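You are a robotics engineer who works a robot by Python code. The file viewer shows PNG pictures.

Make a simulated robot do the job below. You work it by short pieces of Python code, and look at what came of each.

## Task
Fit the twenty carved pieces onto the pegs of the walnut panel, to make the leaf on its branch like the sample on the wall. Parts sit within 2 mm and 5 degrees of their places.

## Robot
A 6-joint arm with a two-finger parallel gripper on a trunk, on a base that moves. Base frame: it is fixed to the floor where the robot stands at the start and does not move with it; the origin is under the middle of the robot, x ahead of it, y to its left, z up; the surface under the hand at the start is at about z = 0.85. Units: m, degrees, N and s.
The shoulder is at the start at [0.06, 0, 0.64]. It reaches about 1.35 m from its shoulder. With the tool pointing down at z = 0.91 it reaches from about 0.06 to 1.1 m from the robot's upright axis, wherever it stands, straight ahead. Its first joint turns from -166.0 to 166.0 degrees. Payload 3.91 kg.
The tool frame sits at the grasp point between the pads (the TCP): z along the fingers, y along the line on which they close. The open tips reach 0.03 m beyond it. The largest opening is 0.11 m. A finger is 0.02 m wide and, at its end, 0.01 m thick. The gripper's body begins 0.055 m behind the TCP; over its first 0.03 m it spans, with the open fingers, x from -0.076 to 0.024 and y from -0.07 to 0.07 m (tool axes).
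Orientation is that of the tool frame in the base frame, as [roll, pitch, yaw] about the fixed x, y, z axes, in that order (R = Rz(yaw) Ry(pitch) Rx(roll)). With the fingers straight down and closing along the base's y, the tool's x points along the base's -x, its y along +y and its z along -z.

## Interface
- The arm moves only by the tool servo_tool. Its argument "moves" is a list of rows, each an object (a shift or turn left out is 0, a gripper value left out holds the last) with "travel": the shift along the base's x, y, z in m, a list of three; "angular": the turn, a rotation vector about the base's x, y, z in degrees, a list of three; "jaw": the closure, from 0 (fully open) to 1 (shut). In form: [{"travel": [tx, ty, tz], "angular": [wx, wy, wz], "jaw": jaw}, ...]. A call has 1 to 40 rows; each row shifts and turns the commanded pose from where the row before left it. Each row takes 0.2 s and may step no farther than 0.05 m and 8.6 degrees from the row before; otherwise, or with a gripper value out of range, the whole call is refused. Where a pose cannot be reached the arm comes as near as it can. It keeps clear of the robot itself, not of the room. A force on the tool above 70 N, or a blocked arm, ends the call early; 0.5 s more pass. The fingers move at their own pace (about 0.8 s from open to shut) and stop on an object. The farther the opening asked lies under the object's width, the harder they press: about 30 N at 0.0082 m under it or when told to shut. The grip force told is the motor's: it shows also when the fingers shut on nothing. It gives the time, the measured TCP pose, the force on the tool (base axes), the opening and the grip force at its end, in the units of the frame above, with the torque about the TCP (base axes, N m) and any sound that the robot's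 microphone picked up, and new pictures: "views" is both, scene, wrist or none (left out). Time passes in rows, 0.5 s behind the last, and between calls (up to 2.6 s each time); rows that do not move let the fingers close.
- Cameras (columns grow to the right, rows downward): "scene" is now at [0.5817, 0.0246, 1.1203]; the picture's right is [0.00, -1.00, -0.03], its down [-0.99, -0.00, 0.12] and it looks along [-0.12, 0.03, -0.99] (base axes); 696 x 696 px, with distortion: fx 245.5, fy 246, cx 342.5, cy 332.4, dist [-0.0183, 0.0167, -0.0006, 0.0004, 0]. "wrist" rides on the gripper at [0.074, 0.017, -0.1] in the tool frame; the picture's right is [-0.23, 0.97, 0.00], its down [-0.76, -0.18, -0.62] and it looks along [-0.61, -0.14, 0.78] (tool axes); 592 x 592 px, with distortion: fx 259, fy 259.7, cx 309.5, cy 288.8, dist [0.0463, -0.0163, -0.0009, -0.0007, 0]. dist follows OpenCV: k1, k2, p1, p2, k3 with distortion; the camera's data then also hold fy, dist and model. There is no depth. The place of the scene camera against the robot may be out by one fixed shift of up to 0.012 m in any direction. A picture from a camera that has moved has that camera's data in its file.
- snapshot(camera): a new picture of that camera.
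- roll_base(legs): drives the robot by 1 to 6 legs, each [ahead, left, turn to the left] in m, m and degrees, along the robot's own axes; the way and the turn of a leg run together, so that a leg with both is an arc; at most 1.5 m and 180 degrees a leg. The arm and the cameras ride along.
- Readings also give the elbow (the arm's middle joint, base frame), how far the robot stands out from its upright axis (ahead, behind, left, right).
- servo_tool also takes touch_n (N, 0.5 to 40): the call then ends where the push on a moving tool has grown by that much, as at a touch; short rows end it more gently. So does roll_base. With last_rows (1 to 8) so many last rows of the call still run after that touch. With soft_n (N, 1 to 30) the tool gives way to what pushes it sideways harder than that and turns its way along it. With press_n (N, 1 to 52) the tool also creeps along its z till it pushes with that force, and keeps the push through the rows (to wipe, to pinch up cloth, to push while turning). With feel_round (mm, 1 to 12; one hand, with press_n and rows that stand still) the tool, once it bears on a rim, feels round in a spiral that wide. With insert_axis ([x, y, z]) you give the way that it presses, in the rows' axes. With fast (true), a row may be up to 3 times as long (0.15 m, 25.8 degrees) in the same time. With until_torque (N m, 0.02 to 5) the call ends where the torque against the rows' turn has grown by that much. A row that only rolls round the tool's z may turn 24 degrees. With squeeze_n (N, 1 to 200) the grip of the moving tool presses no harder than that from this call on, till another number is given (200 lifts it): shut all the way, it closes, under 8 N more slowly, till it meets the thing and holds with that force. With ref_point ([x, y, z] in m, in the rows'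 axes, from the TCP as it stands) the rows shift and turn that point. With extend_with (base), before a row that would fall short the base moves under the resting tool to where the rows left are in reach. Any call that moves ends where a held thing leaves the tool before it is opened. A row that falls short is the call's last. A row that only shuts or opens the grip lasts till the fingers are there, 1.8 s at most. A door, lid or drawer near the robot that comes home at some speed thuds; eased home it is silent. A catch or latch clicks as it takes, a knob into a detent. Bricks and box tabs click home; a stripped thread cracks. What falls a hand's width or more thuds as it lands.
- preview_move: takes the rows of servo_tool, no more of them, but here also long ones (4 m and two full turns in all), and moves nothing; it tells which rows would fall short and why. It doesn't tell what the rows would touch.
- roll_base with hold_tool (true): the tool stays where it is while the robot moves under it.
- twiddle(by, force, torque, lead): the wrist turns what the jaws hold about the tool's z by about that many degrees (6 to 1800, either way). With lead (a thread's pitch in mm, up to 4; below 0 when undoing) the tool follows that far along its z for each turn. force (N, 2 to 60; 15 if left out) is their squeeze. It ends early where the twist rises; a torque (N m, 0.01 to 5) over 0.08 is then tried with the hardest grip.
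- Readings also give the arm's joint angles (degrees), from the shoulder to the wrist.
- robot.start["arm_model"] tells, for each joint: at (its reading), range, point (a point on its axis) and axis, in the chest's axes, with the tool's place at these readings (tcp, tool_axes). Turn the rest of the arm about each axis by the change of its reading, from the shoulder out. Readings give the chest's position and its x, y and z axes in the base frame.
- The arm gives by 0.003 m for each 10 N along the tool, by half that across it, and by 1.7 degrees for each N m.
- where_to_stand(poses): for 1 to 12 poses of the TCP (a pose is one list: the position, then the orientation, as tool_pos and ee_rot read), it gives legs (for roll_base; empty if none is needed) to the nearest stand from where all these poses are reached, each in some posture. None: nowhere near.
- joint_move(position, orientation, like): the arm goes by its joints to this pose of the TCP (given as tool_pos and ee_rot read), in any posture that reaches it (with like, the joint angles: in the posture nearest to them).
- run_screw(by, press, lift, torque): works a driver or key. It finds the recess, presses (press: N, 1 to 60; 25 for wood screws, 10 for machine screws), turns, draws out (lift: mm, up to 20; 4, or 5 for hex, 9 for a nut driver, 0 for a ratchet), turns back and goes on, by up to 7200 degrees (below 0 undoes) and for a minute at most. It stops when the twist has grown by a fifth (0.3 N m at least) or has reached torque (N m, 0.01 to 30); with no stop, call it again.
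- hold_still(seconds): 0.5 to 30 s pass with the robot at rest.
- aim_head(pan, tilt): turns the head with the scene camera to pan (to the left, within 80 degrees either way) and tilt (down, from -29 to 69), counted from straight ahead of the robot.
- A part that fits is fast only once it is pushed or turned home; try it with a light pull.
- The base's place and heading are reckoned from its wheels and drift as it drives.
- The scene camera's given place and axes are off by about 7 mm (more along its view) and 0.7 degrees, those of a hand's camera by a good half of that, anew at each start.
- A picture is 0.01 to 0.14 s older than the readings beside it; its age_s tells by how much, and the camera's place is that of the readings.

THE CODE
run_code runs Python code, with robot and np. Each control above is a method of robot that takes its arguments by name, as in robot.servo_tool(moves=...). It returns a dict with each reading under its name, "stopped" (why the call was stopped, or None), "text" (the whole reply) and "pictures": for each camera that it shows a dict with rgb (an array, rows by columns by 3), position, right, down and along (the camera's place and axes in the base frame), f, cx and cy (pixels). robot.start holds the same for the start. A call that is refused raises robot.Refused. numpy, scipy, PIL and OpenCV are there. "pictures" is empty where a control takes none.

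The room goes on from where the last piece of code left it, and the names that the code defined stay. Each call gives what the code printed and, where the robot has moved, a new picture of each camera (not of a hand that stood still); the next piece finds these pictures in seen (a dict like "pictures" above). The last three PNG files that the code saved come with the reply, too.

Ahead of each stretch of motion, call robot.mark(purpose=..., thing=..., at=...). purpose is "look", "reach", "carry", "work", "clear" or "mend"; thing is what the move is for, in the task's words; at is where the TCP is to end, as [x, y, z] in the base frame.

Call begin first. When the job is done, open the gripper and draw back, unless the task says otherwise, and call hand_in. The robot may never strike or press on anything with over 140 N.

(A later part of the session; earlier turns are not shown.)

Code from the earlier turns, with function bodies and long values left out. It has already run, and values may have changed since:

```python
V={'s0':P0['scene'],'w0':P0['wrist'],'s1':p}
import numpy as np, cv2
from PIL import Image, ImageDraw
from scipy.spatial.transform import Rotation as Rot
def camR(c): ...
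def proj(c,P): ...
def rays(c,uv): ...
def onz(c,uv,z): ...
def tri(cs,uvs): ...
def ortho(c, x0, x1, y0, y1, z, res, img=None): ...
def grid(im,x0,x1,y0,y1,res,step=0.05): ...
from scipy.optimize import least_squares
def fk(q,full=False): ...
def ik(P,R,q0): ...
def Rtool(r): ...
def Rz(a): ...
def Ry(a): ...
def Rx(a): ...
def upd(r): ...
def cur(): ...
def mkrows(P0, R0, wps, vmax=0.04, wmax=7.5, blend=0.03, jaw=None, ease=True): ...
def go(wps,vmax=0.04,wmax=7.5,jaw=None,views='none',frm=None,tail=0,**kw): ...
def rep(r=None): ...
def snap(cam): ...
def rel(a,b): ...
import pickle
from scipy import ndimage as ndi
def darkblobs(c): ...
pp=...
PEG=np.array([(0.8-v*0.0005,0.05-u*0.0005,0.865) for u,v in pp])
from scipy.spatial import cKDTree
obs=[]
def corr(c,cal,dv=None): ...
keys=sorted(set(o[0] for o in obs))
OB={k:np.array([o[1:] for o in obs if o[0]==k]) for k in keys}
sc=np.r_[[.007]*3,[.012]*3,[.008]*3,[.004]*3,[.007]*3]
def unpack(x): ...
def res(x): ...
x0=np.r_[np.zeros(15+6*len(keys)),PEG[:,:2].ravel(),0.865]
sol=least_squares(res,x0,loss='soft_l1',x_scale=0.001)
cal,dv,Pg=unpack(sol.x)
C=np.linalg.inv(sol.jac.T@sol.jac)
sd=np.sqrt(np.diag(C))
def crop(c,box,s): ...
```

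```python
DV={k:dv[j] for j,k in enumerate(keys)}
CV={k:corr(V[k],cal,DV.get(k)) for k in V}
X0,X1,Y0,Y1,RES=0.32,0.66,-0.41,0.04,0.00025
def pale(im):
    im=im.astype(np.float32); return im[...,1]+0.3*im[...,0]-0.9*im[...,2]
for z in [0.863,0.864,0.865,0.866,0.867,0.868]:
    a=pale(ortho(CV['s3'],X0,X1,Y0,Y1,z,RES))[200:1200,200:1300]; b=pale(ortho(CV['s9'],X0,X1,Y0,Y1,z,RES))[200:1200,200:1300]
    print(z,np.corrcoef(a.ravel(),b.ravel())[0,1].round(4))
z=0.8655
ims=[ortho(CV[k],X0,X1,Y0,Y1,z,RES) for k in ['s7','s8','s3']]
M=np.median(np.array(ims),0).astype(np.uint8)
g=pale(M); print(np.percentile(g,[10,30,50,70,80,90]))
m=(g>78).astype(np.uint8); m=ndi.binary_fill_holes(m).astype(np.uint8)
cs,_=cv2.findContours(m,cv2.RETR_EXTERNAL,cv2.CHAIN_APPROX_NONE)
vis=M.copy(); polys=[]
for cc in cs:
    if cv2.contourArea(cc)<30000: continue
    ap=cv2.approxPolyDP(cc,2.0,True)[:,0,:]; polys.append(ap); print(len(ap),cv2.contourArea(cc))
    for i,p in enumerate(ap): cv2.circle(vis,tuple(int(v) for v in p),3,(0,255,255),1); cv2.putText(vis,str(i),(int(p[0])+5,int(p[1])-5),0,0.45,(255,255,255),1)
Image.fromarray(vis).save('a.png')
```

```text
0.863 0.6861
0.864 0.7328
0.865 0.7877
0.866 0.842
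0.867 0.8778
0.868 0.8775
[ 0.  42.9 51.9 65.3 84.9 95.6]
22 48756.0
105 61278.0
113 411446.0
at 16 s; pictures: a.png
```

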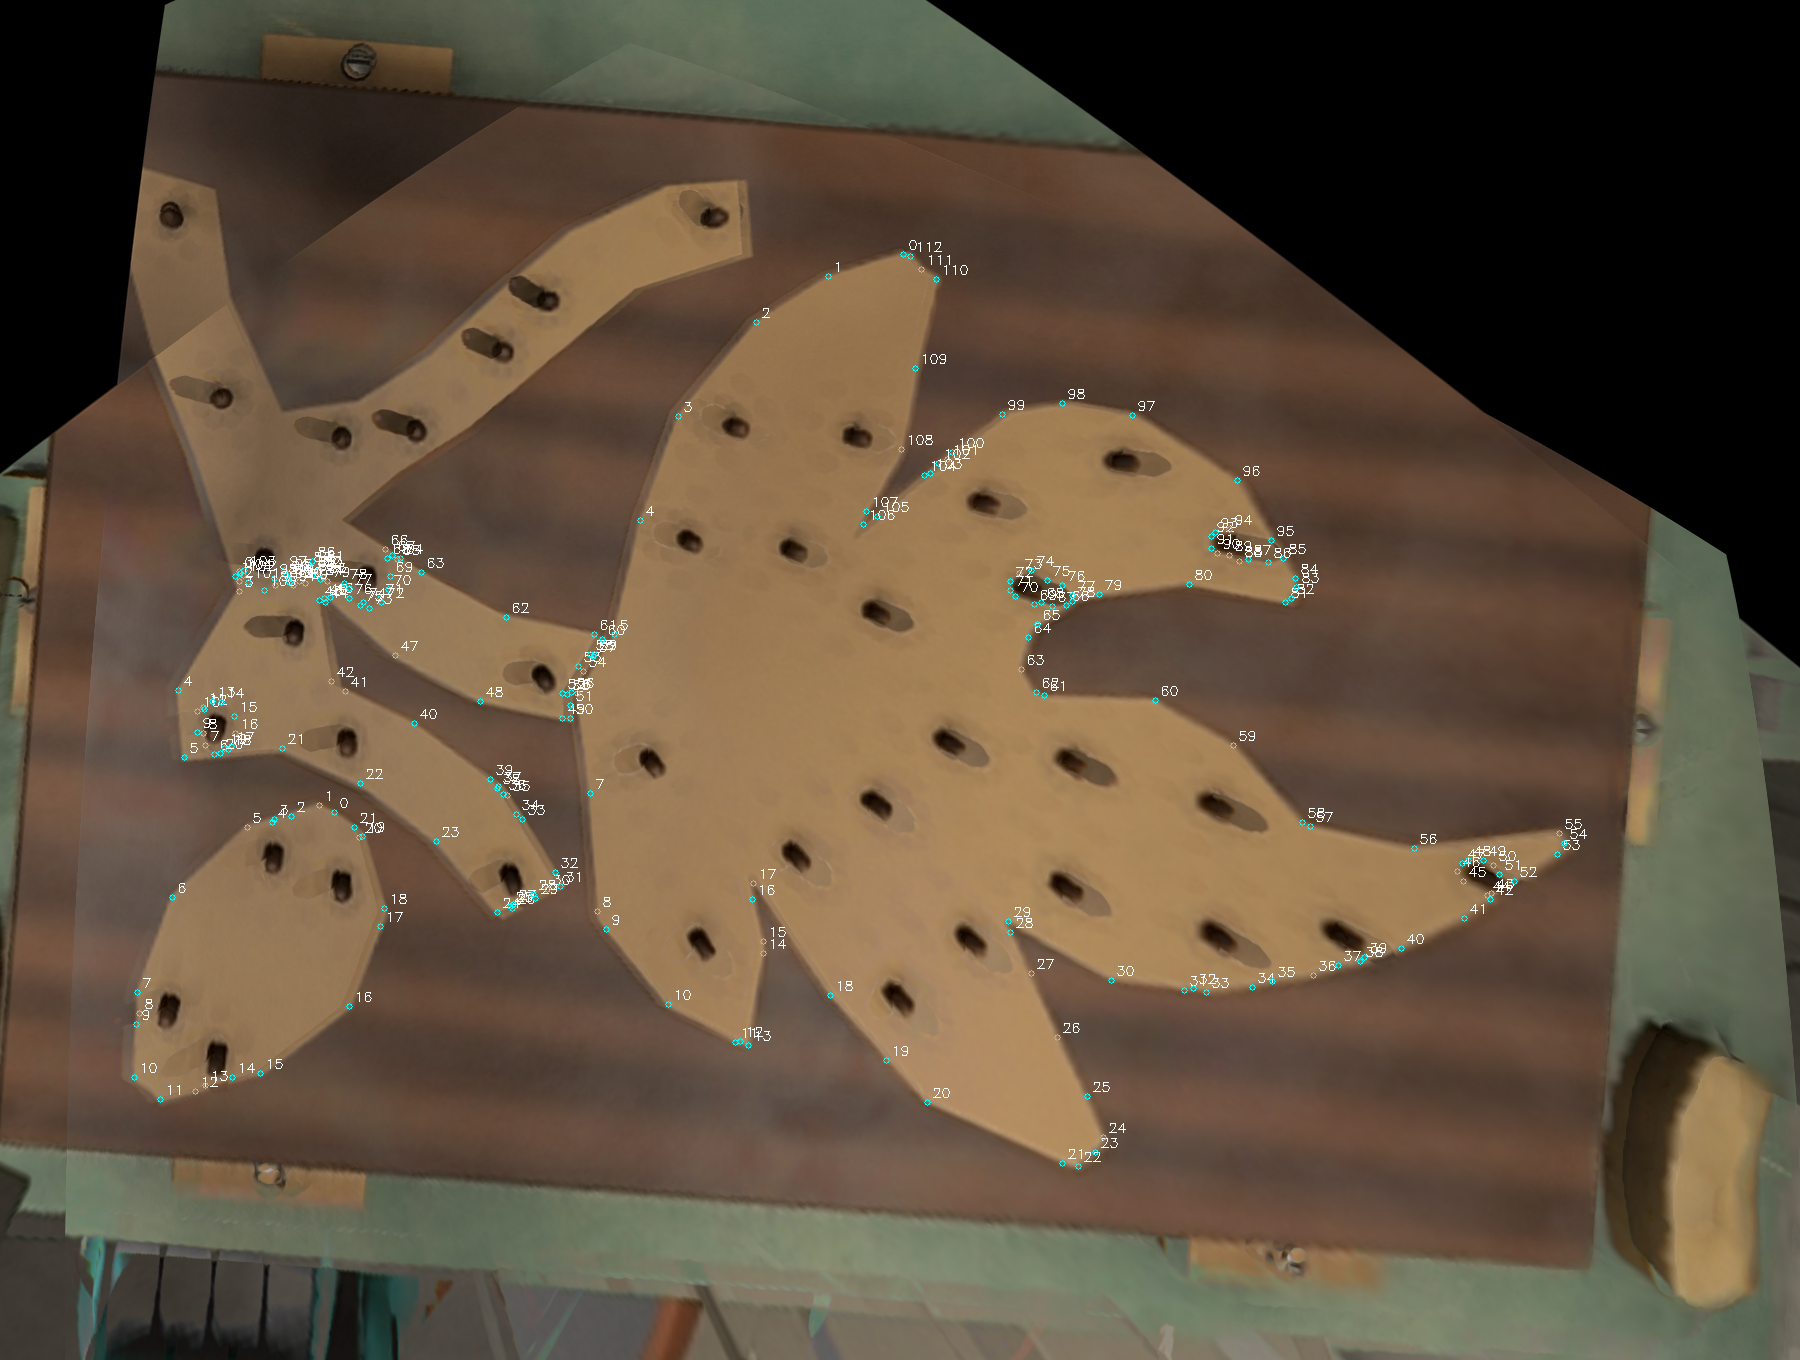

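```python
z=0.8675
def wmap(c,z):
    # pixels per mm (smallest singular value) for each ortho cell, 0 outside the picture
    xs=X1-(np.arange(int(round((X1-X0)/RES)))+.5)*RES; ys=Y1-(np.arange(int(round((Y1-Y0)/RES)))+.5)*RES
    X,Y=np.meshgrid(xs[::8],ys[::8],indexing='ij'); P=np.stack([X,Y,np.full_like(X,z)],-1)
    u=proj(c,P); J=np.stack([proj(c,P+[.001,0,0])-u,proj(c,P+[0,.001,0])-u],-1)
    s=np.linalg.svd(J,compute_uv=False)[...,1]; n=c['rgb'].shape[0]
    s=s*((u>8).all(-1)&(u<n-8).all(-1))
    return cv2.resize(s.astype(np.float32),(len(ys),len(xs)),interpolation=cv2.INTER_NEAREST)
acc=0;W=0
for k in ['s7','s8','s3','s0']:
    w=wmap(CV[k],z)**3; acc=acc+ortho(CV[k],X0,X1,Y0,Y1,z,RES).astype(np.float32)*w[...,None]; W=W+w
M=(acc/np.maximum(W,1e-6)[...,None]).astype(np.uint8)
g=pale(M); gs=cv2.GaussianBlur(g,(0,0),1.0)
hi=cv2.dilate(gs,np.ones((25,25))); lo=cv2.erode(cv2.morphologyEx(gs,cv2.MORPH_CLOSE,np.ones((1,1))),np.ones((9,9)))
m=((gs>64)).astype(np.uint8)
for p in Pg: cv2.circle(m,(int((Y1-p[1])/RES),int((X1-p[0])/RES)),15,1,-1)
m=ndi.binary_fill_holes(m).astype(np.uint8)
cs,_=cv2.findContours(m,cv2.RETR_EXTERNAL,cv2.CHAIN_APPROX_NONE)
vis=M.copy(); polys=[]
for cc in cs:
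    if cv2.contourArea(cc)<30000: continue
    ap=cv2.approxPolyDP(cc,2.2,True)[:,0,:]; polys.append(ap); print(len(ap),cv2.contourArea(cc),ap.tolist())
    for i,p in enumerate(ap): cv2.circle(vis,tuple(int(v) for v in p),3,(0,255,255),1); cv2.putText(vis,str(i),(int(p[0])+5,int(p[1])-5),0,0.45,(255,255,255),1)
Image.fromarray(vis).save('a.png')
```

```text
137 92477.0 [[546, 1244], [551, 1251], [547, 1257], [554, 1253], [555, 1262], [565, 1260], [594, 1268], [798, 1285], [813, 1288], [818, 1298], [839, 1294], [1029, 1305], [1033, 1308], [1029, 1321], [1019, 1338], [1000, 1359], [1021, 1359], [1048, 1315], [1055, 1308], [1071, 1306], [1113, 1308], [1142, 1317], [1145, 1325], [1150, 1327], [1151, 1334], [1157, 1330], [1157, 1351], [1154, 1355], [1142, 1348], [1138, 1359], [1170, 1359], [1174, 1327], [1181, 1340], [1183, 1359], [1208, 1359], [1207, 1353], [1202, 1350], [1204, 1344], [1197, 1330], [1200, 1325], [1216, 1323], [1223, 1328], [1292, 1330], [1340, 1338], [1359, 1338], [1413, 1351], [1416, 1359], [1423, 1359], [1420, 1348], [1426, 1359], [1450, 1359], [1442, 1344], [1444, 1342], [1464, 1344], [1472, 1348], [1486, 1339], [1576, 1347], [1618, 1354], [1635, 1353], [1639, 1356], [1660, 1353], [1660, 1345], [1652, 1338], [1650, 1321], [1633, 1310], [1637, 1305], [1631, 1302], [1628, 1291], [1634, 1285], [1630, 1287], [1626, 1282], [1621, 1282], [1620, 1289], [1608, 1289], [1607, 1286], [1601, 1288], [1586, 1274], [1584, 1263], [1449, 1255], [1309, 1239], [1306, 1244], [1297, 1239], [1289, 1240], [1284, 1246], [1285, 1254], [1307, 1253], [1309, 1257], [1306, 1260], [1286, 1257], [1281, 1260], [1273, 1256], [1279, 1238], [1275, 1244], [1260, 1241], [1251, 1249], [1251, 1237], [1248, 1234], [1200, 1231], [1194, 1237], [1182, 1230], [1166, 1233], [1165, 1262], [1155, 1264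], [1155, 1269], [1172, 1273], [1165, 1280], [1156, 1272], [1154, 1274], [1147, 1269], [1141, 1273], [1131, 1266], [1117, 1265], [1107, 1260], [1105, 1254], [1085, 1249], [1072, 1231], [1072, 1225], [1022, 1223], [1011, 1219], [996, 1220], [990, 1217], [801, 1200], [741, 1198], [603, 1186], [572, 1188], [581, 1192], [577, 1203], [582, 1202], [585, 1206], [572, 1208], [561, 1204], [557, 1215], [553, 1216], [559, 1215], [562, 1219], [557, 1224], [563, 1232]]
17 50079.5 [[341, 809], [316, 800], [250, 819], [172, 891], [138, 984], [133, 1053], [134, 1073], [160, 1094], [203, 1085], [223, 1076], [231, 1077], [261, 1069], [351, 1000], [385, 911], [385, 900], [366, 831], [358, 821]]
77 410002.0 [[897, 254], [826, 275], [753, 321], [674, 416], [636, 521], [610, 632], [574, 689], [589, 812], [594, 910], [606, 929], [664, 999], [742, 1041], [746, 1038], [752, 987], [761, 946], [748, 886], [750, 880], [826, 991], [881, 1056], [921, 1096], [1070, 1162], [1099, 1136], [1099, 1130], [1006, 928], [1005, 920], [1101, 974], [1210, 987], [1291, 974], [1384, 949], [1466, 909], [1549, 852], [1558, 841], [1552, 828], [1542, 827], [1398, 843], [1301, 822], [1286, 810], [1225, 742], [1146, 698], [1030, 692], [1013, 668], [1012, 661], [1023, 626], [1049, 605], [1036, 603], [1032, 609], [1024, 612], [1007, 604], [1004, 599], [995, 598], [1001, 590], [1006, 596], [1015, 599], [1027, 593], [1030, 584], [1027, 575], [1020, 570], [1008, 570], [1017, 559], [1025, 559], [1034, 565], [1063, 597], [1074, 593], [1177, 580], [1281, 600], [1289, 579], [1229, 478], [1127, 414], [1060, 402], [1002, 411], [994, 415], [856, 526], [896, 450], [913, 358], [932, 279], [919, 271], [903, 254]]
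56 152313.0 [[139, 169], [126, 250], [155, 352], [198, 455], [225, 543], [229, 546], [247, 542], [265, 532], [275, 536], [283, 544], [280, 566], [271, 574], [261, 574], [252, 566], [232, 563], [238, 590], [177, 688], [184, 755], [284, 748], [360, 782], [432, 837], [497, 911], [510, 908], [562, 880], [559, 871], [497, 776], [421, 721], [349, 688], [340, 681], [326, 600], [329, 598], [398, 657], [478, 699], [568, 717], [570, 689], [600, 642], [602, 633], [502, 611], [428, 573], [352, 526], [348, 519], [404, 471], [476, 426], [638, 293], [745, 259], [741, 185], [726, 183], [664, 188], [579, 227], [546, 251], [430, 356], [363, 400], [340, 406], [282, 412], [228, 295], [214, 194]]
at 16 s; pictures: a.png
```

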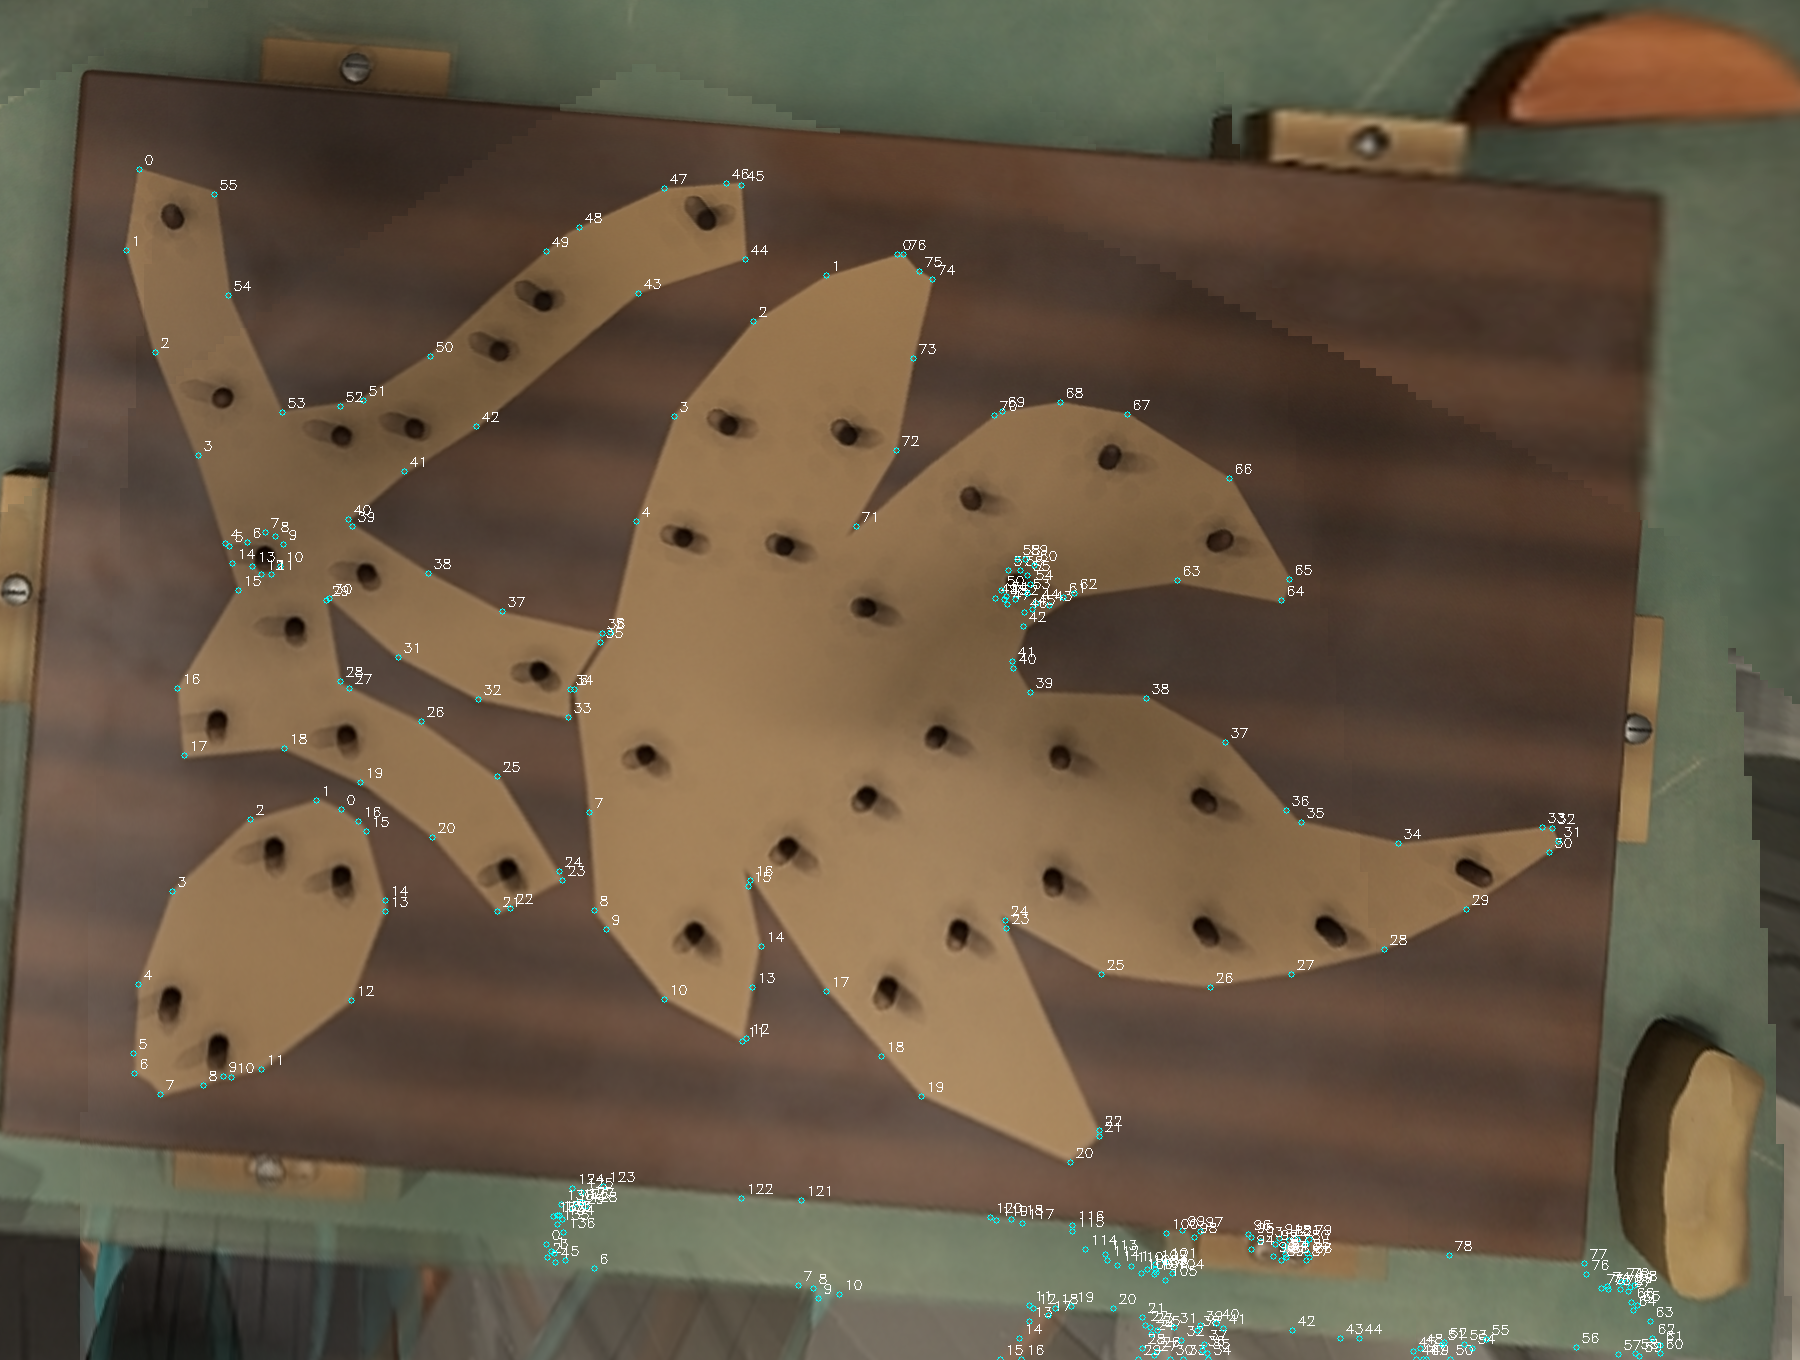

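```python
bud=[(316,800),(250,819),(172,891),(138,984),(132,1072),(160,1095),(261,1069),(351,1000),(387,906),(363,824)]
leaf=[(901,252),(826,275),(753,321),(674,416),(636,521),(610,632),(574,689),(589,812),(594,913),(664,999),(744,1042),(761,946),(747,873),(826,991),(881,1056),(921,1096),(1070,1162),(1101,1134),(1002,918),(1101,974),(1210,987),(1291,974),(1384,949),(1466,909),(1560,845),(1551,826),(1398,843),(1296,821),(1225,742),(1146,698),(1030,692),(1011,664),(1023,626),(1060,597),(1177,580),(1281,600),(1289,579),(1229,478),(1127,414),(1060,402),(998,412),(920,470),(848,535),(896,450),(913,358),(932,279),(917,270)]
branch=[(139,169),(126,250),(155,352),(198,455),(238,590),(177,688),(184,755),(284,748),(360,782),(432,837),(497,912),(564,880),(497,776),(421,721),(341,684),(326,596),(398,657),(478,699),(568,717),(570,689),(604,633),(502,611),(428,573),(344,520),(404,471),(476,426),(560,356),(638,293),(745,259),(741,183),(664,188),(565,234),(500,293),(430,356),(358,403),(282,412),(228,295),(214,193)]
def px2w(l): l=np.array(l,float); return np.c_[X1-(l[:,1]+.5)*RES,Y1-(l[:,0]+.5)*RES]
def area(p): return 0.5*np.sum(p[:,0]*np.roll(p[:,1],-1)-p[:,1]*np.roll(p[:,0],-1))
PV=[];EDG=[];LOOPS=[]
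for l in (bud,leaf,branch):
    p=px2w(l); assert area(p)>0
    n0=len(PV); PV+=list(p); LOOPS.append(list(range(n0,n0+len(p)))); EDG+=[(n0+i,n0+(i+1)%len(p)) for i in range(len(p))]
PV=np.array(PV); EDG=np.array(EDG)
lib4='''
from scipy import ndimage as ndi
from scipy.spatial import cKDTree
def sample(img,uv):
    sh=uv.shape[:-1]; u=uv.reshape(-1,sh[-1],2).astype(np.float32)
    return cv2.remap(img,u[...,0],u[...,1],cv2.INTER_CUBIC,borderMode=cv2.BORDER_REPLICATE).reshape(sh+img.shape[2:])
def imgnormal(c,P,T):
    u=proj(c,P); t=proj(c,P+T*1e-4)-u; t/=np.maximum(np.linalg.norm(t,axis=1,keepdims=True),1e-12)
    return u,t,np.c_[t[:,1],-t[:,0]]
def findedge(img,u,t,n,rng,sign=-1,prior=None):
    # img: one channel; looks for the strongest step of the given sign along n
    s=np.arange(-rng-1.5,rng+1.51,0.25)
    pr=sum(sample(img,u[:,None,:]+s[None,:,None]*n[:,None,:]+k*t[:,None,:]) for k in(-0.7,0,0.7))/3
    g=ndi.gaussian_filter1d(pr,2.4,axis=1,order=1)*4*sign
    gg=g.copy()
    if prior: gg=gg*np.exp(-0.5*(s/prior)**2)
    gg[:,:6]=-1e9; gg[:,-6:]=-1e9
    pk=(g>=np.roll(g,1,1))&(g>=np.roll(g,-1,1)); gg[~pk]=-1e9
    j=np.clip(gg.argmax(1),1,len(s)-2); i=np.arange(len(j)); a,b,cc=g[i,j-1],g[i,j],g[i,j+1]
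    off=s[j]+0.25*0.5*(a-cc)/np.minimum(a-2*b+cc,-1e-9)
    return off,np.where(gg[i,j]>-1e8,b,0)
def palech(c):
    im=c['rgb'].astype(np.float32); return im[...,1]+0.3*im[...,0]-0.6*im[...,2]
def inimg(c,u,m=6): return (u>m).all(-1)&(u<c['rgb'].shape[0]-1-m).all(-1)
def handmask(c,u):
    # True where the hand hides the picture (any opening)
    if c['cam']=='wrist':
        return u[:,1]>356-(u[:,0]-60)*0.155-8
    return np.zeros(len(u),bool)
'''
open('lib4.py','w').write(lib4); exec(lib4)
def edgesamples(PV,step=0.002):
    ee=[];tt=[]
    for k,(a,b) in enumerate(EDG):
        L=np.linalg.norm(PV[b]-PV[a]); m=max(int((L-0.003)/step),1)
        t=(0.0015+(np.arange(m)+.5)/m*(L-0.003))/L; ee+=[k]*m; tt+=list(t)
    return np.array(ee),np.array(tt)
EE,TT=edgesamples(PV)
def epts(PV,z):
    a=PV[EDG[EE,0]]; b=PV[EDG[EE,1]]; P=a+(b-a)*TT[:,None]; T=(b-a)/np.linalg.norm(b-a,axis=1,keepdims=True)
    return np.c_[P,np.full(len(P),z)],np.c_[T,np.zeros(len(P))]
def panel_meas(c,PV,z,Pg,rng=2.5,extra=None):
    P,T=epts(PV,z); u,t,n=imgnormal(c,P,T)
    N=np.c_[T[:,1],-T[:,0],np.zeros(len(T))]; du=proj(c,P+N*1e-3)-u; sg=np.sign((du*n).sum(1)); n=n*sg[:,None]
    ok=inimg(c,u)&~handmask(c,u)&((du*n).sum(1)>0.3)
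    if extra is not None: ok&=extra(c,P,u)
    pg=np.concatenate([proj(c,np.c_[Pg[:,:2],np.full(len(Pg),z+h)]) for h in (0.001,0.004,0.007)])
    d,_=cKDTree(pg).query(u); ok&=d>np.linalg.norm(du,axis=1)*3+2.5
    idx=np.nonzero(ok)[0]
    if len(idx)==0: return idx,u[:0],n[:0]
    off,st=findedge(palech(c),u[idx],t[idx],n[idx],rng)
    q=u[idx]+off[:,None]*n[idx]
    ci=sample(c['rgb'].astype(np.float32),(q-2.2*n[idx])[None])[0]; co=sample(c['rgb'].astype(np.float32),(q+2.2*n[idx])[None])[0]
    good=(st>5)&(ci[:,0]>ci[:,1]*1.08)&(ci[:,1]>ci[:,2]*1.15)&(co[:,0]>co[:,1]*1.04)&(ci[:,1]>co[:,1]*1.25)
    return idx[good],q[good],n[idx][good]
ZP=0.8675
pk=['s0','s1','s3','s4','s7','s8','s9','w0','w4','w7','w8','w9']
station={'s0':0,'s1':0,'s2':0,'s3':0,'w0':0,'s4':1,'s5':1,'s6':1,'w4':1,'s7':2,'w7':2,'s8':3,'w8':3,'s9':4,'w9':4}
from scipy.sparse import lil_matrix
DS=np.zeros((5,6)); DVv=np.zeros((len(pk),6)); bias=np.zeros(2); ZG=Pg[0,2]
def camof(k,cal,DS,dvv):
    c=corr(V[k],cal,dvv); d=DS[station[k]]; Rd=Rot.from_rotvec(d[3:]).as_matrix(); t0=V[k]['tcp']
    c['position']=t0+Rd@(c['position']-t0)+d[:3]; c['right'],c['down'],c['along']=(Rd@camR(c)).T
    return c
PV0=PV.copy()
for it in range(3):
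    ME={k:panel_meas(CV[k],PV,ZP,Pg,rng=3 if it==0 else 1.5) for k in pk}
    def unp(x):
        i=0;o=[]
        for n in (15,30,6*len(pk),PV.size,80,1,1,2): o.append(x[i:i+n]); i+=n
        return o[0],o[1].reshape(-1,6),o[2].reshape(-1,6),o[3].reshape(-1,2),o[4].reshape(-1,2),o[5][0],o[6][0],o[7]
    def res(x,parts=False):
        cal,DS,DVv,PV,pg,zp,zg,bias=unp(x); P,T=epts(PV,zp); G=np.c_[pg,np.full(40,zg)]
        out=[cal/sc,(DS/np.r_[[.0007]*3,[.002]*3]).ravel(),(DVv/np.r_[[.0004]*3,[.0007]*3]).ravel(),((PV-PV0)/0.002).ravel()]; ee=[]
        for j,k in enumerate(pk):
            c=camof(k,cal,DS,DVv[j]); idx,q,n=ME[k]
            e=((proj(c,P[idx])-q)*n).sum(1)+bias[int(k[0]=='w')]*1000; ee.append(e); e=e/0.25; out.append(np.sign(e)*np.sqrt(2*np.log1p(e*e/2)))
            o=OB[k]; e=((proj(c,G[o[:,0].astype(int)])-o[:,1:])/0.5).ravel(); out.append(np.sign(e)*np.sqrt(2*np.log1p(e*e/2)))
        return ee if parts else np.concatenate(out)
    x0=np.r_[cal,DS.ravel(),DVv.ravel(),PV.ravel(),Pg[:,:2].ravel(),ZP,ZG,bias]
    sol=least_squares(res,x0,x_scale=0.001,max_nfev=8)
    cal,DS,DVv,PV,pg,ZP,ZG,bias=unp(sol.x); Pg=np.c_[pg,np.full(40,ZG)]
    CV={k:camof(k,cal,DS,DVv[pk.index(k)] if k in pk else None) for k in V}
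    print(it,sol.cost,ZP,ZG,bias*1000)
print(cal*1000); print(DS*1000)
for k,e,d in zip(pk,res(sol.x,True),DVv): print(k,len(e),np.median(np.abs(e)).round(3),(d*1000).round(2))
```

```text
0 827.7834019491016 0.8678235384131627 0.8706839257835833 [0.0646 0.1828]
1 430.84833312864174 0.86853222656601 0.8713927072883195 [0.082  0.2001]
2 431.1856062980128 0.868531113700276 0.8713915567604132 [0.0818 0.1992]
[-7.7439  0.6988  6.4689 -8.3049  2.754  -5.8568  4.6874  5.4653 -1.807   2.1794  4.5509  6.4109 -5.2972 -6.8117  7.593 ]
[[ 0.0419  0.0863  0.2977 -0.0071 -0.0883  1.3308]
 [ 0.0433 -0.2457  0.8488 -0.6614 -0.1953  0.9981]
 [ 0.032  -0.222   0.1435  0.7321 -1.8405  0.0561]
 [-0.7434 -0.4042 -0.8774 -1.8841  3.3504 -5.1422]
 [-0.0116  0.2702 -0.4029 -1.9789 -3.7666  1.5216]]
s0 808 0.038 [-0.18  0.11 -0.08  0.69 -0.2   0.31]
s1 301 0.045 [ 0.07  0.14  0.09 -0.02 -0.    0.22]
s3 842 0.043 [-0.22  0.18  0.08 -1.11  0.01 -0.38]
s4 224 0.046 [ 0.16 -0.18 -0.15 -0.35  0.15  0.46]
s7 815 0.052 [-0.   -0.31 -0.05  0.64 -0.28 -0.31]
s8 845 0.044 [ 0.09  0.05  0.41 -0.36  0.47 -0.65]
s9 755 0.044 [ 0.09  0.03 -0.31 -0.1  -0.66  0.21]
w0 818 0.046 [ 0.34 -0.4   0.    0.37  0.15 -0.18]
w4 307 0.045 [-0.15  0.1   0.43  0.16 -0.38 -0.33]
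w7 690 0.052 [ 0.01  0.24  0.1  -0.5   0.02  0.42]
w8 660 0.051 [-0.33 -0.18 -0.7   0.    0.25 -0.  ]
w9 128 0.046 [-0.1   0.06  0.18 -0.05  0.16  0.01]
at 16 s; pictures: none, as the robot has not moved
```

```python
def greenness(im):
    im=im.astype(np.float32); return (im[...,1]-im[...,0])/(im[...,1]+im[...,0]+10)
def hp(im):
    g=im.astype(np.float32)[...,0]; return cv2.GaussianBlur(g,(0,0),1.5)-cv2.GaussianBlur(g,(0,0),8)
for ka,kb in [('s9','s0'),('s9','s8'),('w0','s9'),('s2','s9')]:
    out=[]
    for z in np.arange(0.846,0.857,0.001):
        A=ortho(CV[ka],0.36,0.72,-0.1,0.3,z,0.0005); B=ortho(CV[kb],0.36,0.72,-0.1,0.3,z,0.0005)
        m=(greenness(A)>0.0)&(greenness(B)>0.0)&(A[...,1]>50)&(B[...,1]>50); m=ndi.binary_erosion(ndi.binary_closing(m,iterations=2),iterations=16)
        out.append(np.corrcoef(hp(A)[m],hp(B)[m])[0,1])
    print(ka,kb,np.round(out,2))
ZT=0.8505
grid(ortho(CV['s2'],0.33,0.76,0.0,0.48,ZT+0.02,0.0004),0.33,0.76,0.0,0.48,0.0004).save('a.png')
# the sample, rectified on its wall
cs5=CV['s5']
scr=[tri([CV['s5'],CV['w4'],CV['s4']],[(546,530.5),(217,258),(246.5,287)]),tri([CV['s5'],CV['w4'],CV['s1']],[(138,524),(476,200),(359,344)])]
print(scr,np.linalg.norm(scr[0]-scr[1]))
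```

```text
s9 s0 [0.36 0.45 0.55 0.65 0.72 0.74 0.7  0.62 0.51 0.4  0.31 0.23]
s9 s8 [0.15 0.26 0.41 0.59 0.7  0.67 0.51 0.32 0.16 0.08 0.04 0.04]
w0 s9 [0.23 0.32 0.41 0.5  0.55 0.56 0.53 0.45 0.37 0.28 0.2  0.13]
s2 s9 [0.73 0.77 0.8  0.81 0.82 0.8  0.78 0.74 0.7  0.64 0.59 0.54]
[array([ 0.6863, -0.3533,  0.9983]), array([0.7201, 0.0243, 0.9957])] 0.37908233072365
at 16 s; pictures: a.png
```

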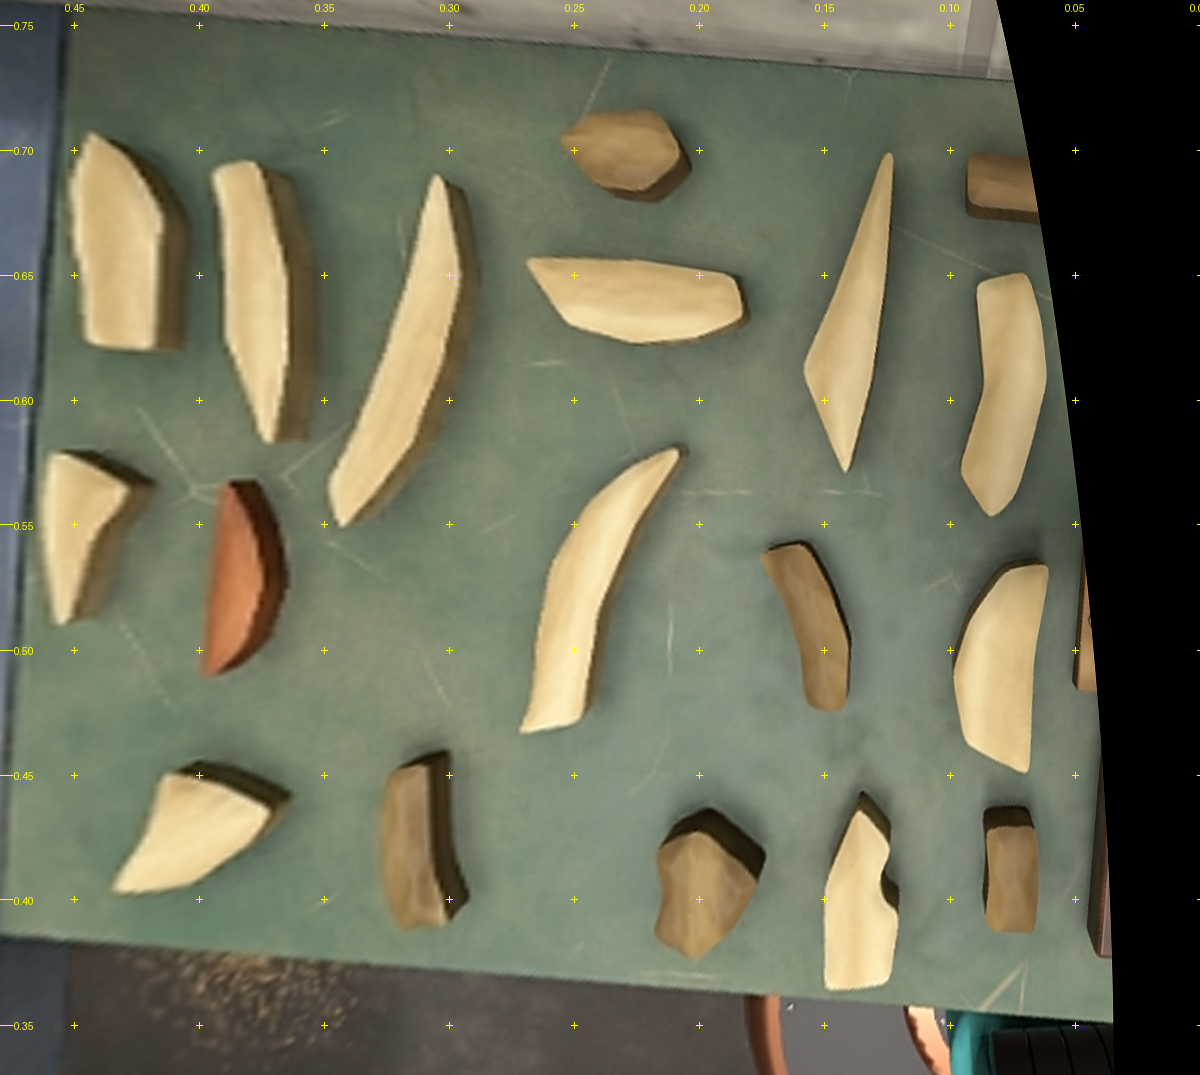

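```python
lib5='''
def resamp(p,step=0.002,n=None):
    q=np.r_[p,p[:1]]; s=np.r_[0,np.cumsum(np.linalg.norm(np.diff(q[:,:2],axis=0),axis=1))]
    n=n or int(round(s[-1]/step)); t=np.arange(n)*s[-1]/n
    return np.stack([np.interp(t,s,q[:,k]) for k in range(p.shape[1])],1)
def tangents(C):
    T=np.roll(C,-1,0)-np.roll(C,1,0); T/=np.linalg.norm(T,axis=1,keepdims=True); return T,np.c_[T[:,1],-T[:,0]]
def grn(c): return (c[...,1]-c[...,0])/(c[...,1]+c[...,0]+20)
def coloredge(img,u,t,n,rng,kind,prior=None,gap=2.0):
    # kind: 'sil' piece inside / green outside, 'rim' bright top inside / dark wall outside, 'any'
    m=gap+1.0; s=np.arange(-rng-m,rng+m+.01,0.25)
    pr=sum(sample(img,u[:,None,:]+s[None,:,None]*n[:,None,:]+k*t[:,None,:]) for k in(-0.8,0,0.8))/3
    gv=ndi.gaussian_filter1d(pr,2.4,axis=1,order=1)*4; g=np.linalg.norm(gv,axis=2)
    ps=ndi.gaussian_filter1d(pr,2.0,axis=1); k=int(gap*4); ci=np.roll(ps,k,1); co=np.roll(ps,-k,1)
    pk=(g>=np.roll(g,1,1))&(g>=np.roll(g,-1,1))&(np.abs(s)<=rng)[None,:]
    li=ci.sum(2); lo=co.sum(2)
    if kind=='sil': sc=np.clip((grn(co)-grn(ci))/0.06,0,1.3)*(grn(co)>0.0)*(grn(ci)<0.012)*np.minimum(g,12)
    elif kind=='rim': sc=(li>lo*1.15)*(grn(co)<0.015)*(grn(ci)<-0.01)*g
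    else: sc=g.copy()
    sc=sc*pk
    if prior: sc=sc*np.exp(-0.5*(s/prior)**2)
    j=np.clip(sc.argmax(1),1,len(s)-2); i=np.arange(len(j)); a,b,cc=g[i,j-1],g[i,j],g[i,j+1]
    off=s[j]+0.25*np.clip(0.5*(a-cc)/np.minimum(a-2*b+cc,-1e-9),-1,1)
    return off,np.where(sc[i,j]>0.5,b,0)
def fimg(c):
    if 'f32' not in c: c['f32']=c['rgb'].astype(np.float32)
    return c['f32']
def inpoly(p,q):
    x,y=q[:,0:1],q[:,1:2]; a=p[None,:,:]; b=np.roll(p,-1,0)[None]
    cr=((a[...,1]>y)!=(b[...,1]>y))&(x<(b[...,0]-a[...,0])*(y-a[...,1])/(b[...,1]-a[...,1]+1e-15)+a[...,0])
    return cr.sum(1)%2==1
FAR=[0.0,0.0012]
def piece_meas(c,C,h,R,t,rng=3.0,prior=None,mask=None,anybg=False,minw=3.0):
    # returns rows: index, kind (0 base, 1 near rim, 2 far rim), extra height, q(2), n(2), sigma
    T2,N2=tangents(C); z=np.zeros(len(C)); T=np.c_[T2,z]@R.T; N=np.c_[N2,z]@R.T; up=R[:,2]
    B=np.c_[C,z]@R.T+t; Tp=B+h[:,None]*up; v=c['position']-Tp
    tn=(v*N).sum(1)/np.maximum(v@up,1e-3)      # >0: the wall faces the camera
    ex=np.where(tn<0,FAR[0]+FAR[1]*np.abs(tn),0); Tp=Tp+ex[:,None]*up
    ub,tb,nb=imgnormal(c,B,T); ut,tt,nt=imgnormal(c,Tp,T)
    nb*=np.sign(((proj(c,B+N*1e-3)-ub)*nb).sum(1))[:,None]; dn=((proj(c,Tp+N*1e-3)-ut)*nt).sum(1); nt*=np.sign(dn)[:,None]
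    wall=((ub-ut)*nt).sum(1); img=fimg(c); out=[]
    curv=np.linalg.norm(np.roll(T2,1,0)-np.roll(T2,-1,0),axis=1)
    def vis(u,P):
        ok=inimg(c,u)&~handmask(c,u)
        if mask is not None: ok&=mask(c,P,u)
        return ok
    sil='any' if anybg else 'sil'
    for kind,sel,u,tg,n,ty in [(0,(wall>minw)&vis(ub,B)&~inpoly(ut,ub+nb*2),ub,tb,nb,sil),(1,(wall>minw)&vis(ut,Tp),ut,tt,nt,'rim'),(2,(wall<0.3)&(tn>-1.3)&vis(ut,Tp)&~inpoly(ub,ut+nt*1.5),ut,tt,nt,sil)]:
        i=np.nonzero(sel)[0]
        if len(i)==0: continue
        off,st=coloredge(img,u[i],tg[i],n[i],rng,ty,prior); g=st>2.5; i=i[g]; off=off[g]; st=st[g]
        sg=(0.22+1.2/st+0.5*curv[i])*(1.25 if c['cam']=='wrist' else 1)
        if kind==1: sg=np.hypot(sg,0.0005*wall[i]/np.maximum(h[i],.005))
        if kind==2: sg=np.hypot(sg,0.0009*np.abs(wall[i])/np.maximum(h[i],.005)*(0.6+np.abs(tn[i])))
        out.append(np.c_[i,np.full(len(i),kind),ex[i],u[i]+off[:,None]*n[i],n[i],sg])
    return np.concatenate(out) if out else np.zeros((0,8))
def mpts(m,C,h,R,t):
    i=m[:,0].astype(int); return np.c_[C[i],np.where(m[:,1]>0,h[i]+m[:,2],0)]@R.T+t
BIAS={'scene':0.08,'wrist':0.2}
def mres(c,m,P): return ((proj(c,P)-m[:,3:5])*m[:,5:7]).sum(1)
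def fit_shape(C,h,obsv,rngs=(5,4,3,2,2),stiff=1.0):
    # obsv: list of (camera,R,t,mask); C,h in the piece's frame
    for rng in rngs:
        ch=resamp(np.c_[C,h]); C,h=ch[:,:2].copy(),ch[:,2].copy(); n=len(C); _,N=tangents(C)
        Ms=[piece_meas(c,C,h,R,t,rng,prior=rng*0.8,mask=mk) for c,R,t,mk in obsv]
        rows=[];rs=[];sg=[]
        for (c,R,t,mk),m in zip(obsv,Ms):
            if len(m)==0: continue
            i=m[:,0].astype(int); P=mpts(m,C,h,R,t); e=mres(c,m,P)
            J=np.zeros((len(m),2*n)); k=np.arange(len(m))
            J[k,i]=(mres(c,m,P+np.c_[N[i],np.zeros(len(i))]@R.T*1e-4)-e)/0.1
            J[k,n+i]=(mres(c,m,P+R[:,2]*1e-4)-e)/0.1*(m[:,1]>0)
            rows.append(J); rs.append(e); sg.append(m[:,7])
        J=np.concatenate(rows); e=np.concatenate(rs); sg=np.concatenate(sg); I=np.eye(n); D1=np.roll(I,1,1)-I; D2=D1.T@D1; Z=0*I
        k2=((np.roll(C,1,0)+np.roll(C,-1,0)-2*C)*N).sum(1)*1000
        x=np.zeros(2*n)
        for it in range(8):
            w=1/sg/np.sqrt(1+((e+J@x)/sg/(2.0 if it>1 else 6.0))**2)
            kk=k2-D2@x[:n]; wk=stiff/0.12/np.sqrt(1+(kk/0.06)**2)
            A=np.r_[J*w[:,None],np.c_[-D2*wk[:,None],Z],np.c_[I/2.0,Z],np.c_[D1/0.6,Z],np.c_[Z,D1/0.22],np.c_[Z,D2/0.12],np.c_[Z,I/15.]]
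            b=np.r_[-e*w,-k2*wk,np.zeros(n),np.zeros(n),-D1@h*1000/0.22,-D2@h*1000/0.12,np.zeros(n)]
            x=np.linalg.solve(A.T@A,A.T@b)
        C=C+N*x[:n,None]/1000; h=h+x[n:]/1000
    return C,h,Ms,np.median(np.abs(e+J@x))
def draw_piece(c,C,h,R,t,m=None,S=4,pad=14,size=None):
    ub=proj(c,np.c_[C,0*h]@R.T+t); ut=proj(c,np.c_[C,h]@R.T+t); al=np.r_[ub,ut]; n=c['rgb'].shape[0]
    lo=np.clip(al.min(0)-pad,0,n-20).astype(int); hi=np.clip(al.max(0)+pad,lo+20,n).astype(int)
    if size: S=size/(hi-lo).max()
    im=Image.fromarray(c['rgb']).crop((*lo,*hi)); im=im.resize((int(im.width*S),int(im.height*S)),Image.BICUBIC); d=ImageDraw.Draw(im)
    f=lambda u:[tuple(p) for p in (u-lo+.5)*S]
    d.line(f(np.r_[ub,ub[:1]]),fill=(0,200,255)); d.line(f(np.r_[ut,ut[:1]]),fill=(255,0,255))
    if m is not None:
        for p,k in zip(f(m[:,3:5]),m[:,1]): d.ellipse([p[0]-1,p[1]-1,p[0]+1,p[1]+1],fill=[(255,255,255),(255,0,0),(0,0,255)][int(k)])
    return im
def sheet(ims,cols,name,labels=None):
    w=max(i.width for i in ims); hh=max(i.height for i in ims); o=Image.new('RGB',(w*cols,hh*((len(ims)+cols-1)//cols))); d=ImageDraw.Draw(o)
    for k,i in enumerate(ims):
        o.paste(i,((k%cols)*w,(k//cols)*hh))
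        if labels: d.text(((k%cols)*w+3,(k//cols)*hh+3),labels[k],fill=(255,255,0))
    o.save(name)
'''
open('lib5.py','w').write(lib5); exec(lib5)
T2={'L11':[(90,133),(130,165),(162,215),(155,348),(86,344),(82,260),(70,195)],
'L2':[(213,172),(255,162),(288,270),(283,380),(274,442),(266,442),(226,335),(222,230)],
'L10':[(434,176),(441,176),(461,260),(447,350),(415,440),(343,526),(328,490),(385,350),(412,265)],
'B6':[(561,141),(595,112),(655,112),(680,150),(665,180),(640,192),(600,182)],
'L7':[(528,258),(640,260),(735,276),(742,315),(700,336),(640,343),(567,322)],
'L9':[(885,155),(892,155),(890,230),(873,380),(847,471),(805,371)],
'L3':[(977,285),(1027,273),(1046,375),(1015,490),(992,515),(961,475),(984,385)],
'L8':[(50,452),(127,486),(92,530),(65,624),(55,622),(43,520)],
'Ra':[(222,483),(235,485),(258,540),(263,590),(243,645),(205,675),(210,580)],
'L1':[(674,449),(680,457),(640,520),(600,610),(580,720),(520,733),(533,695),(550,575),(590,503),(635,468)],
'Ba':[(762,553),(803,545),(848,640),(844,705),(810,708),(797,620)],
'L6':[(1047,566),(1033,660),(1028,771),(967,742),(954,675),(968,610),(1005,569)],
'L5':[(167,773),(215,780),(268,808),(262,828),(195,882),(118,893),(114,887),(150,830)],
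'Bb':[(389,772),(428,765),(431,850),(445,922),(398,928),(380,860)],
'B2':[(694,832),(735,848),(756,880),(727,935),(696,958),(655,934),(662,900),(656,856)],
'L4':[(861,810),(888,846),(880,875),(884,898),(897,915),(888,984),(826,988),(825,890)],
'B3':[(988,826),(1033,827),(1038,880),(1034,931),(986,930)]}
PCS={}
def addp(name,uvcam,c):
    C=onz(c,uvcam,ZT+0.016)[:,:2]
    if area(C)<0: C=C[::-1]
    C=resamp(C); t=np.r_[C.mean(0),ZT]
    PCS[name]=dict(C=C-t[:2],h=np.full(len(C),0.015),R=np.eye(3),t=t)
for k,l in T2.items():
    l=np.array(l,float); addp(k,proj(CV['s2'],np.c_[0.76-l[:,1]*.0004,0.48-l[:,0]*.0004,np.full(len(l),ZT+0.02)]),CV['s2'])
addp('Bc',np.array([(880,137),(960,142),(1045,168),(1088,203),(1075,228),(1045,245),(985,218),(882,203)])/3+[0,130]-.33,CV['s0'])
crop(CV['s7'],(600,255,696,370),8).save('b.png'); crop(CV['s4'],(220,360,295,410),10).save('c.png')
def fingmask(c,P,u):
    if c['cam']=='wrist':
        return ~(inpoly(np.array([(188,240),(212,240),(224,268),(188,350),(90,365),(150,280)]),u)|inpoly(np.array([(408,192),(440,186),(460,208),(485,208),(565,280),(455,305),(408,235)]),u))
    if abs(c['head'][1]-21.9)<1: return ~((u[:,1]>480)&((u[:,0]<200)|(u[:,0]>575)))
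    return np.ones(len(u),bool)
SV=['s0','s1','s2','s3','s4','s7','s8','s9','w0','w7','w8','w9']
ims=[];lab=[]
for k,p in PCS.items():
    ob=[(CV[v],p['R'],p['t'],fingmask) for v in SV if np.linalg.norm(CV[v]['position'][:2]-p['t'][:2])<1.5*(CV[v]['position'][2]-ZT)]
    p['C'],p['h'],Ms,e=fit_shape(p['C'],p['h'],ob)
    print(k,p['t'].round(3),[len(m) for m in Ms],round(e,2),'h',(np.percentile(p['h'],[0,50,100])*1000).round(1))
    j=int(np.argmax([len(m)/np.linalg.norm(o[0]['position']-p['t']) for m,o in zip(Ms,ob)])); ims.append(draw_piece(ob[j][0],p['C'],p['h'],p['R'],p['t'],Ms[j],size=330,pad=8)); lab.append(k)
sheet(ims,5,'a.png',lab)
```

```text
L11 [0.662 0.438 0.85 ] [0, 128, 0, 0, 0] 0.07 h [12.3 13.1 14.2]
L2 [0.642 0.382 0.85 ] [94, 31, 180, 0, 24, 0] 0.18 h [15.4 15.9 16.6]
L10 [0.619 0.321 0.85 ] [229, 146, 229, 0, 0, 185, 35] 0.19 h [13.9 14.1 14.6]
B6 [0.702 0.232 0.85 ] [85, 78, 71, 0, 14, 0, 28] 0.17 h [15.1 15.4 16.2]
L7 [0.643 0.227 0.85 ] [117, 72, 91, 0, 112, 5, 0, 114] 0.11 h [12.2 13.3 14. ]
L9 [0.636 0.137 0.85 ] [199, 198, 72, 0, 0, 12, 108, 131, 0, 0, 134] 0.13 h [15.6 16.2 17.1]
L3 [0.604 0.078 0.85 ] [65, 64, 67, 0, 0, 106, 160, 83, 0, 90, 77] 0.17 h [13.4 13.8 14.2]
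L8 [0.547 0.456 0.85 ] [0, 120, 0, 0, 0] 0.09 h [12.1 14.  14.9]
Ra [0.527 0.392 0.85 ] [82, 0, 120, 0, 0, 0] 0.09 h [11.7 12.3 13. ]
L1 [0.523 0.246 0.85 ] [200, 105, 190, 0, 0, 186, 164, 26, 122] 0.24 h [13.  13.9 14.4]
Ba [0.509 0.156 0.85 ] [114, 59, 42, 0, 0, 67, 63, 75, 0, 91, 49] 0.18 h [11.  11.4 12.3]
L6 [0.493 0.078 0.85 ] [55, 31, 128, 0, 0, 146, 141, 50, 0, 86, 102] 0.24 h [15.3 16.  16.2]
L5 [0.424 0.409 0.85 ] [97, 0, 0, 93] 0.1 h [11.5 12.1 12.3]
Bb [0.418 0.318 0.85 ] [108, 0, 112, 0, 93, 0, 114] 0.26 h [13.3 13.6 14.2]
B2 [0.4   0.201 0.85 ] [86, 0, 94, 0, 0, 91, 38, 0, 0, 93] 0.18 h [17.  17.4 18. ]
L4 [0.394 0.137 0.85 ] [99, 0, 84, 0, 0, 108, 119, 63, 0, 23, 47] 0.18 h [15.4 15.8 16.2]
B3 [0.406 0.075 0.85 ] [57, 0, 61, 0, 0, 82, 83, 38, 0, 79, 0] 0.26 h [15.  15.5 16.1]
Bc [0.685 0.061 0.85 ] [113, 48, 48, 0, 0, 0, 118, 109, 0, 0, 57] 0.14 h [14.2 15.  15.7]
at 16 s; pictures: b.png, c.png, a.png
```

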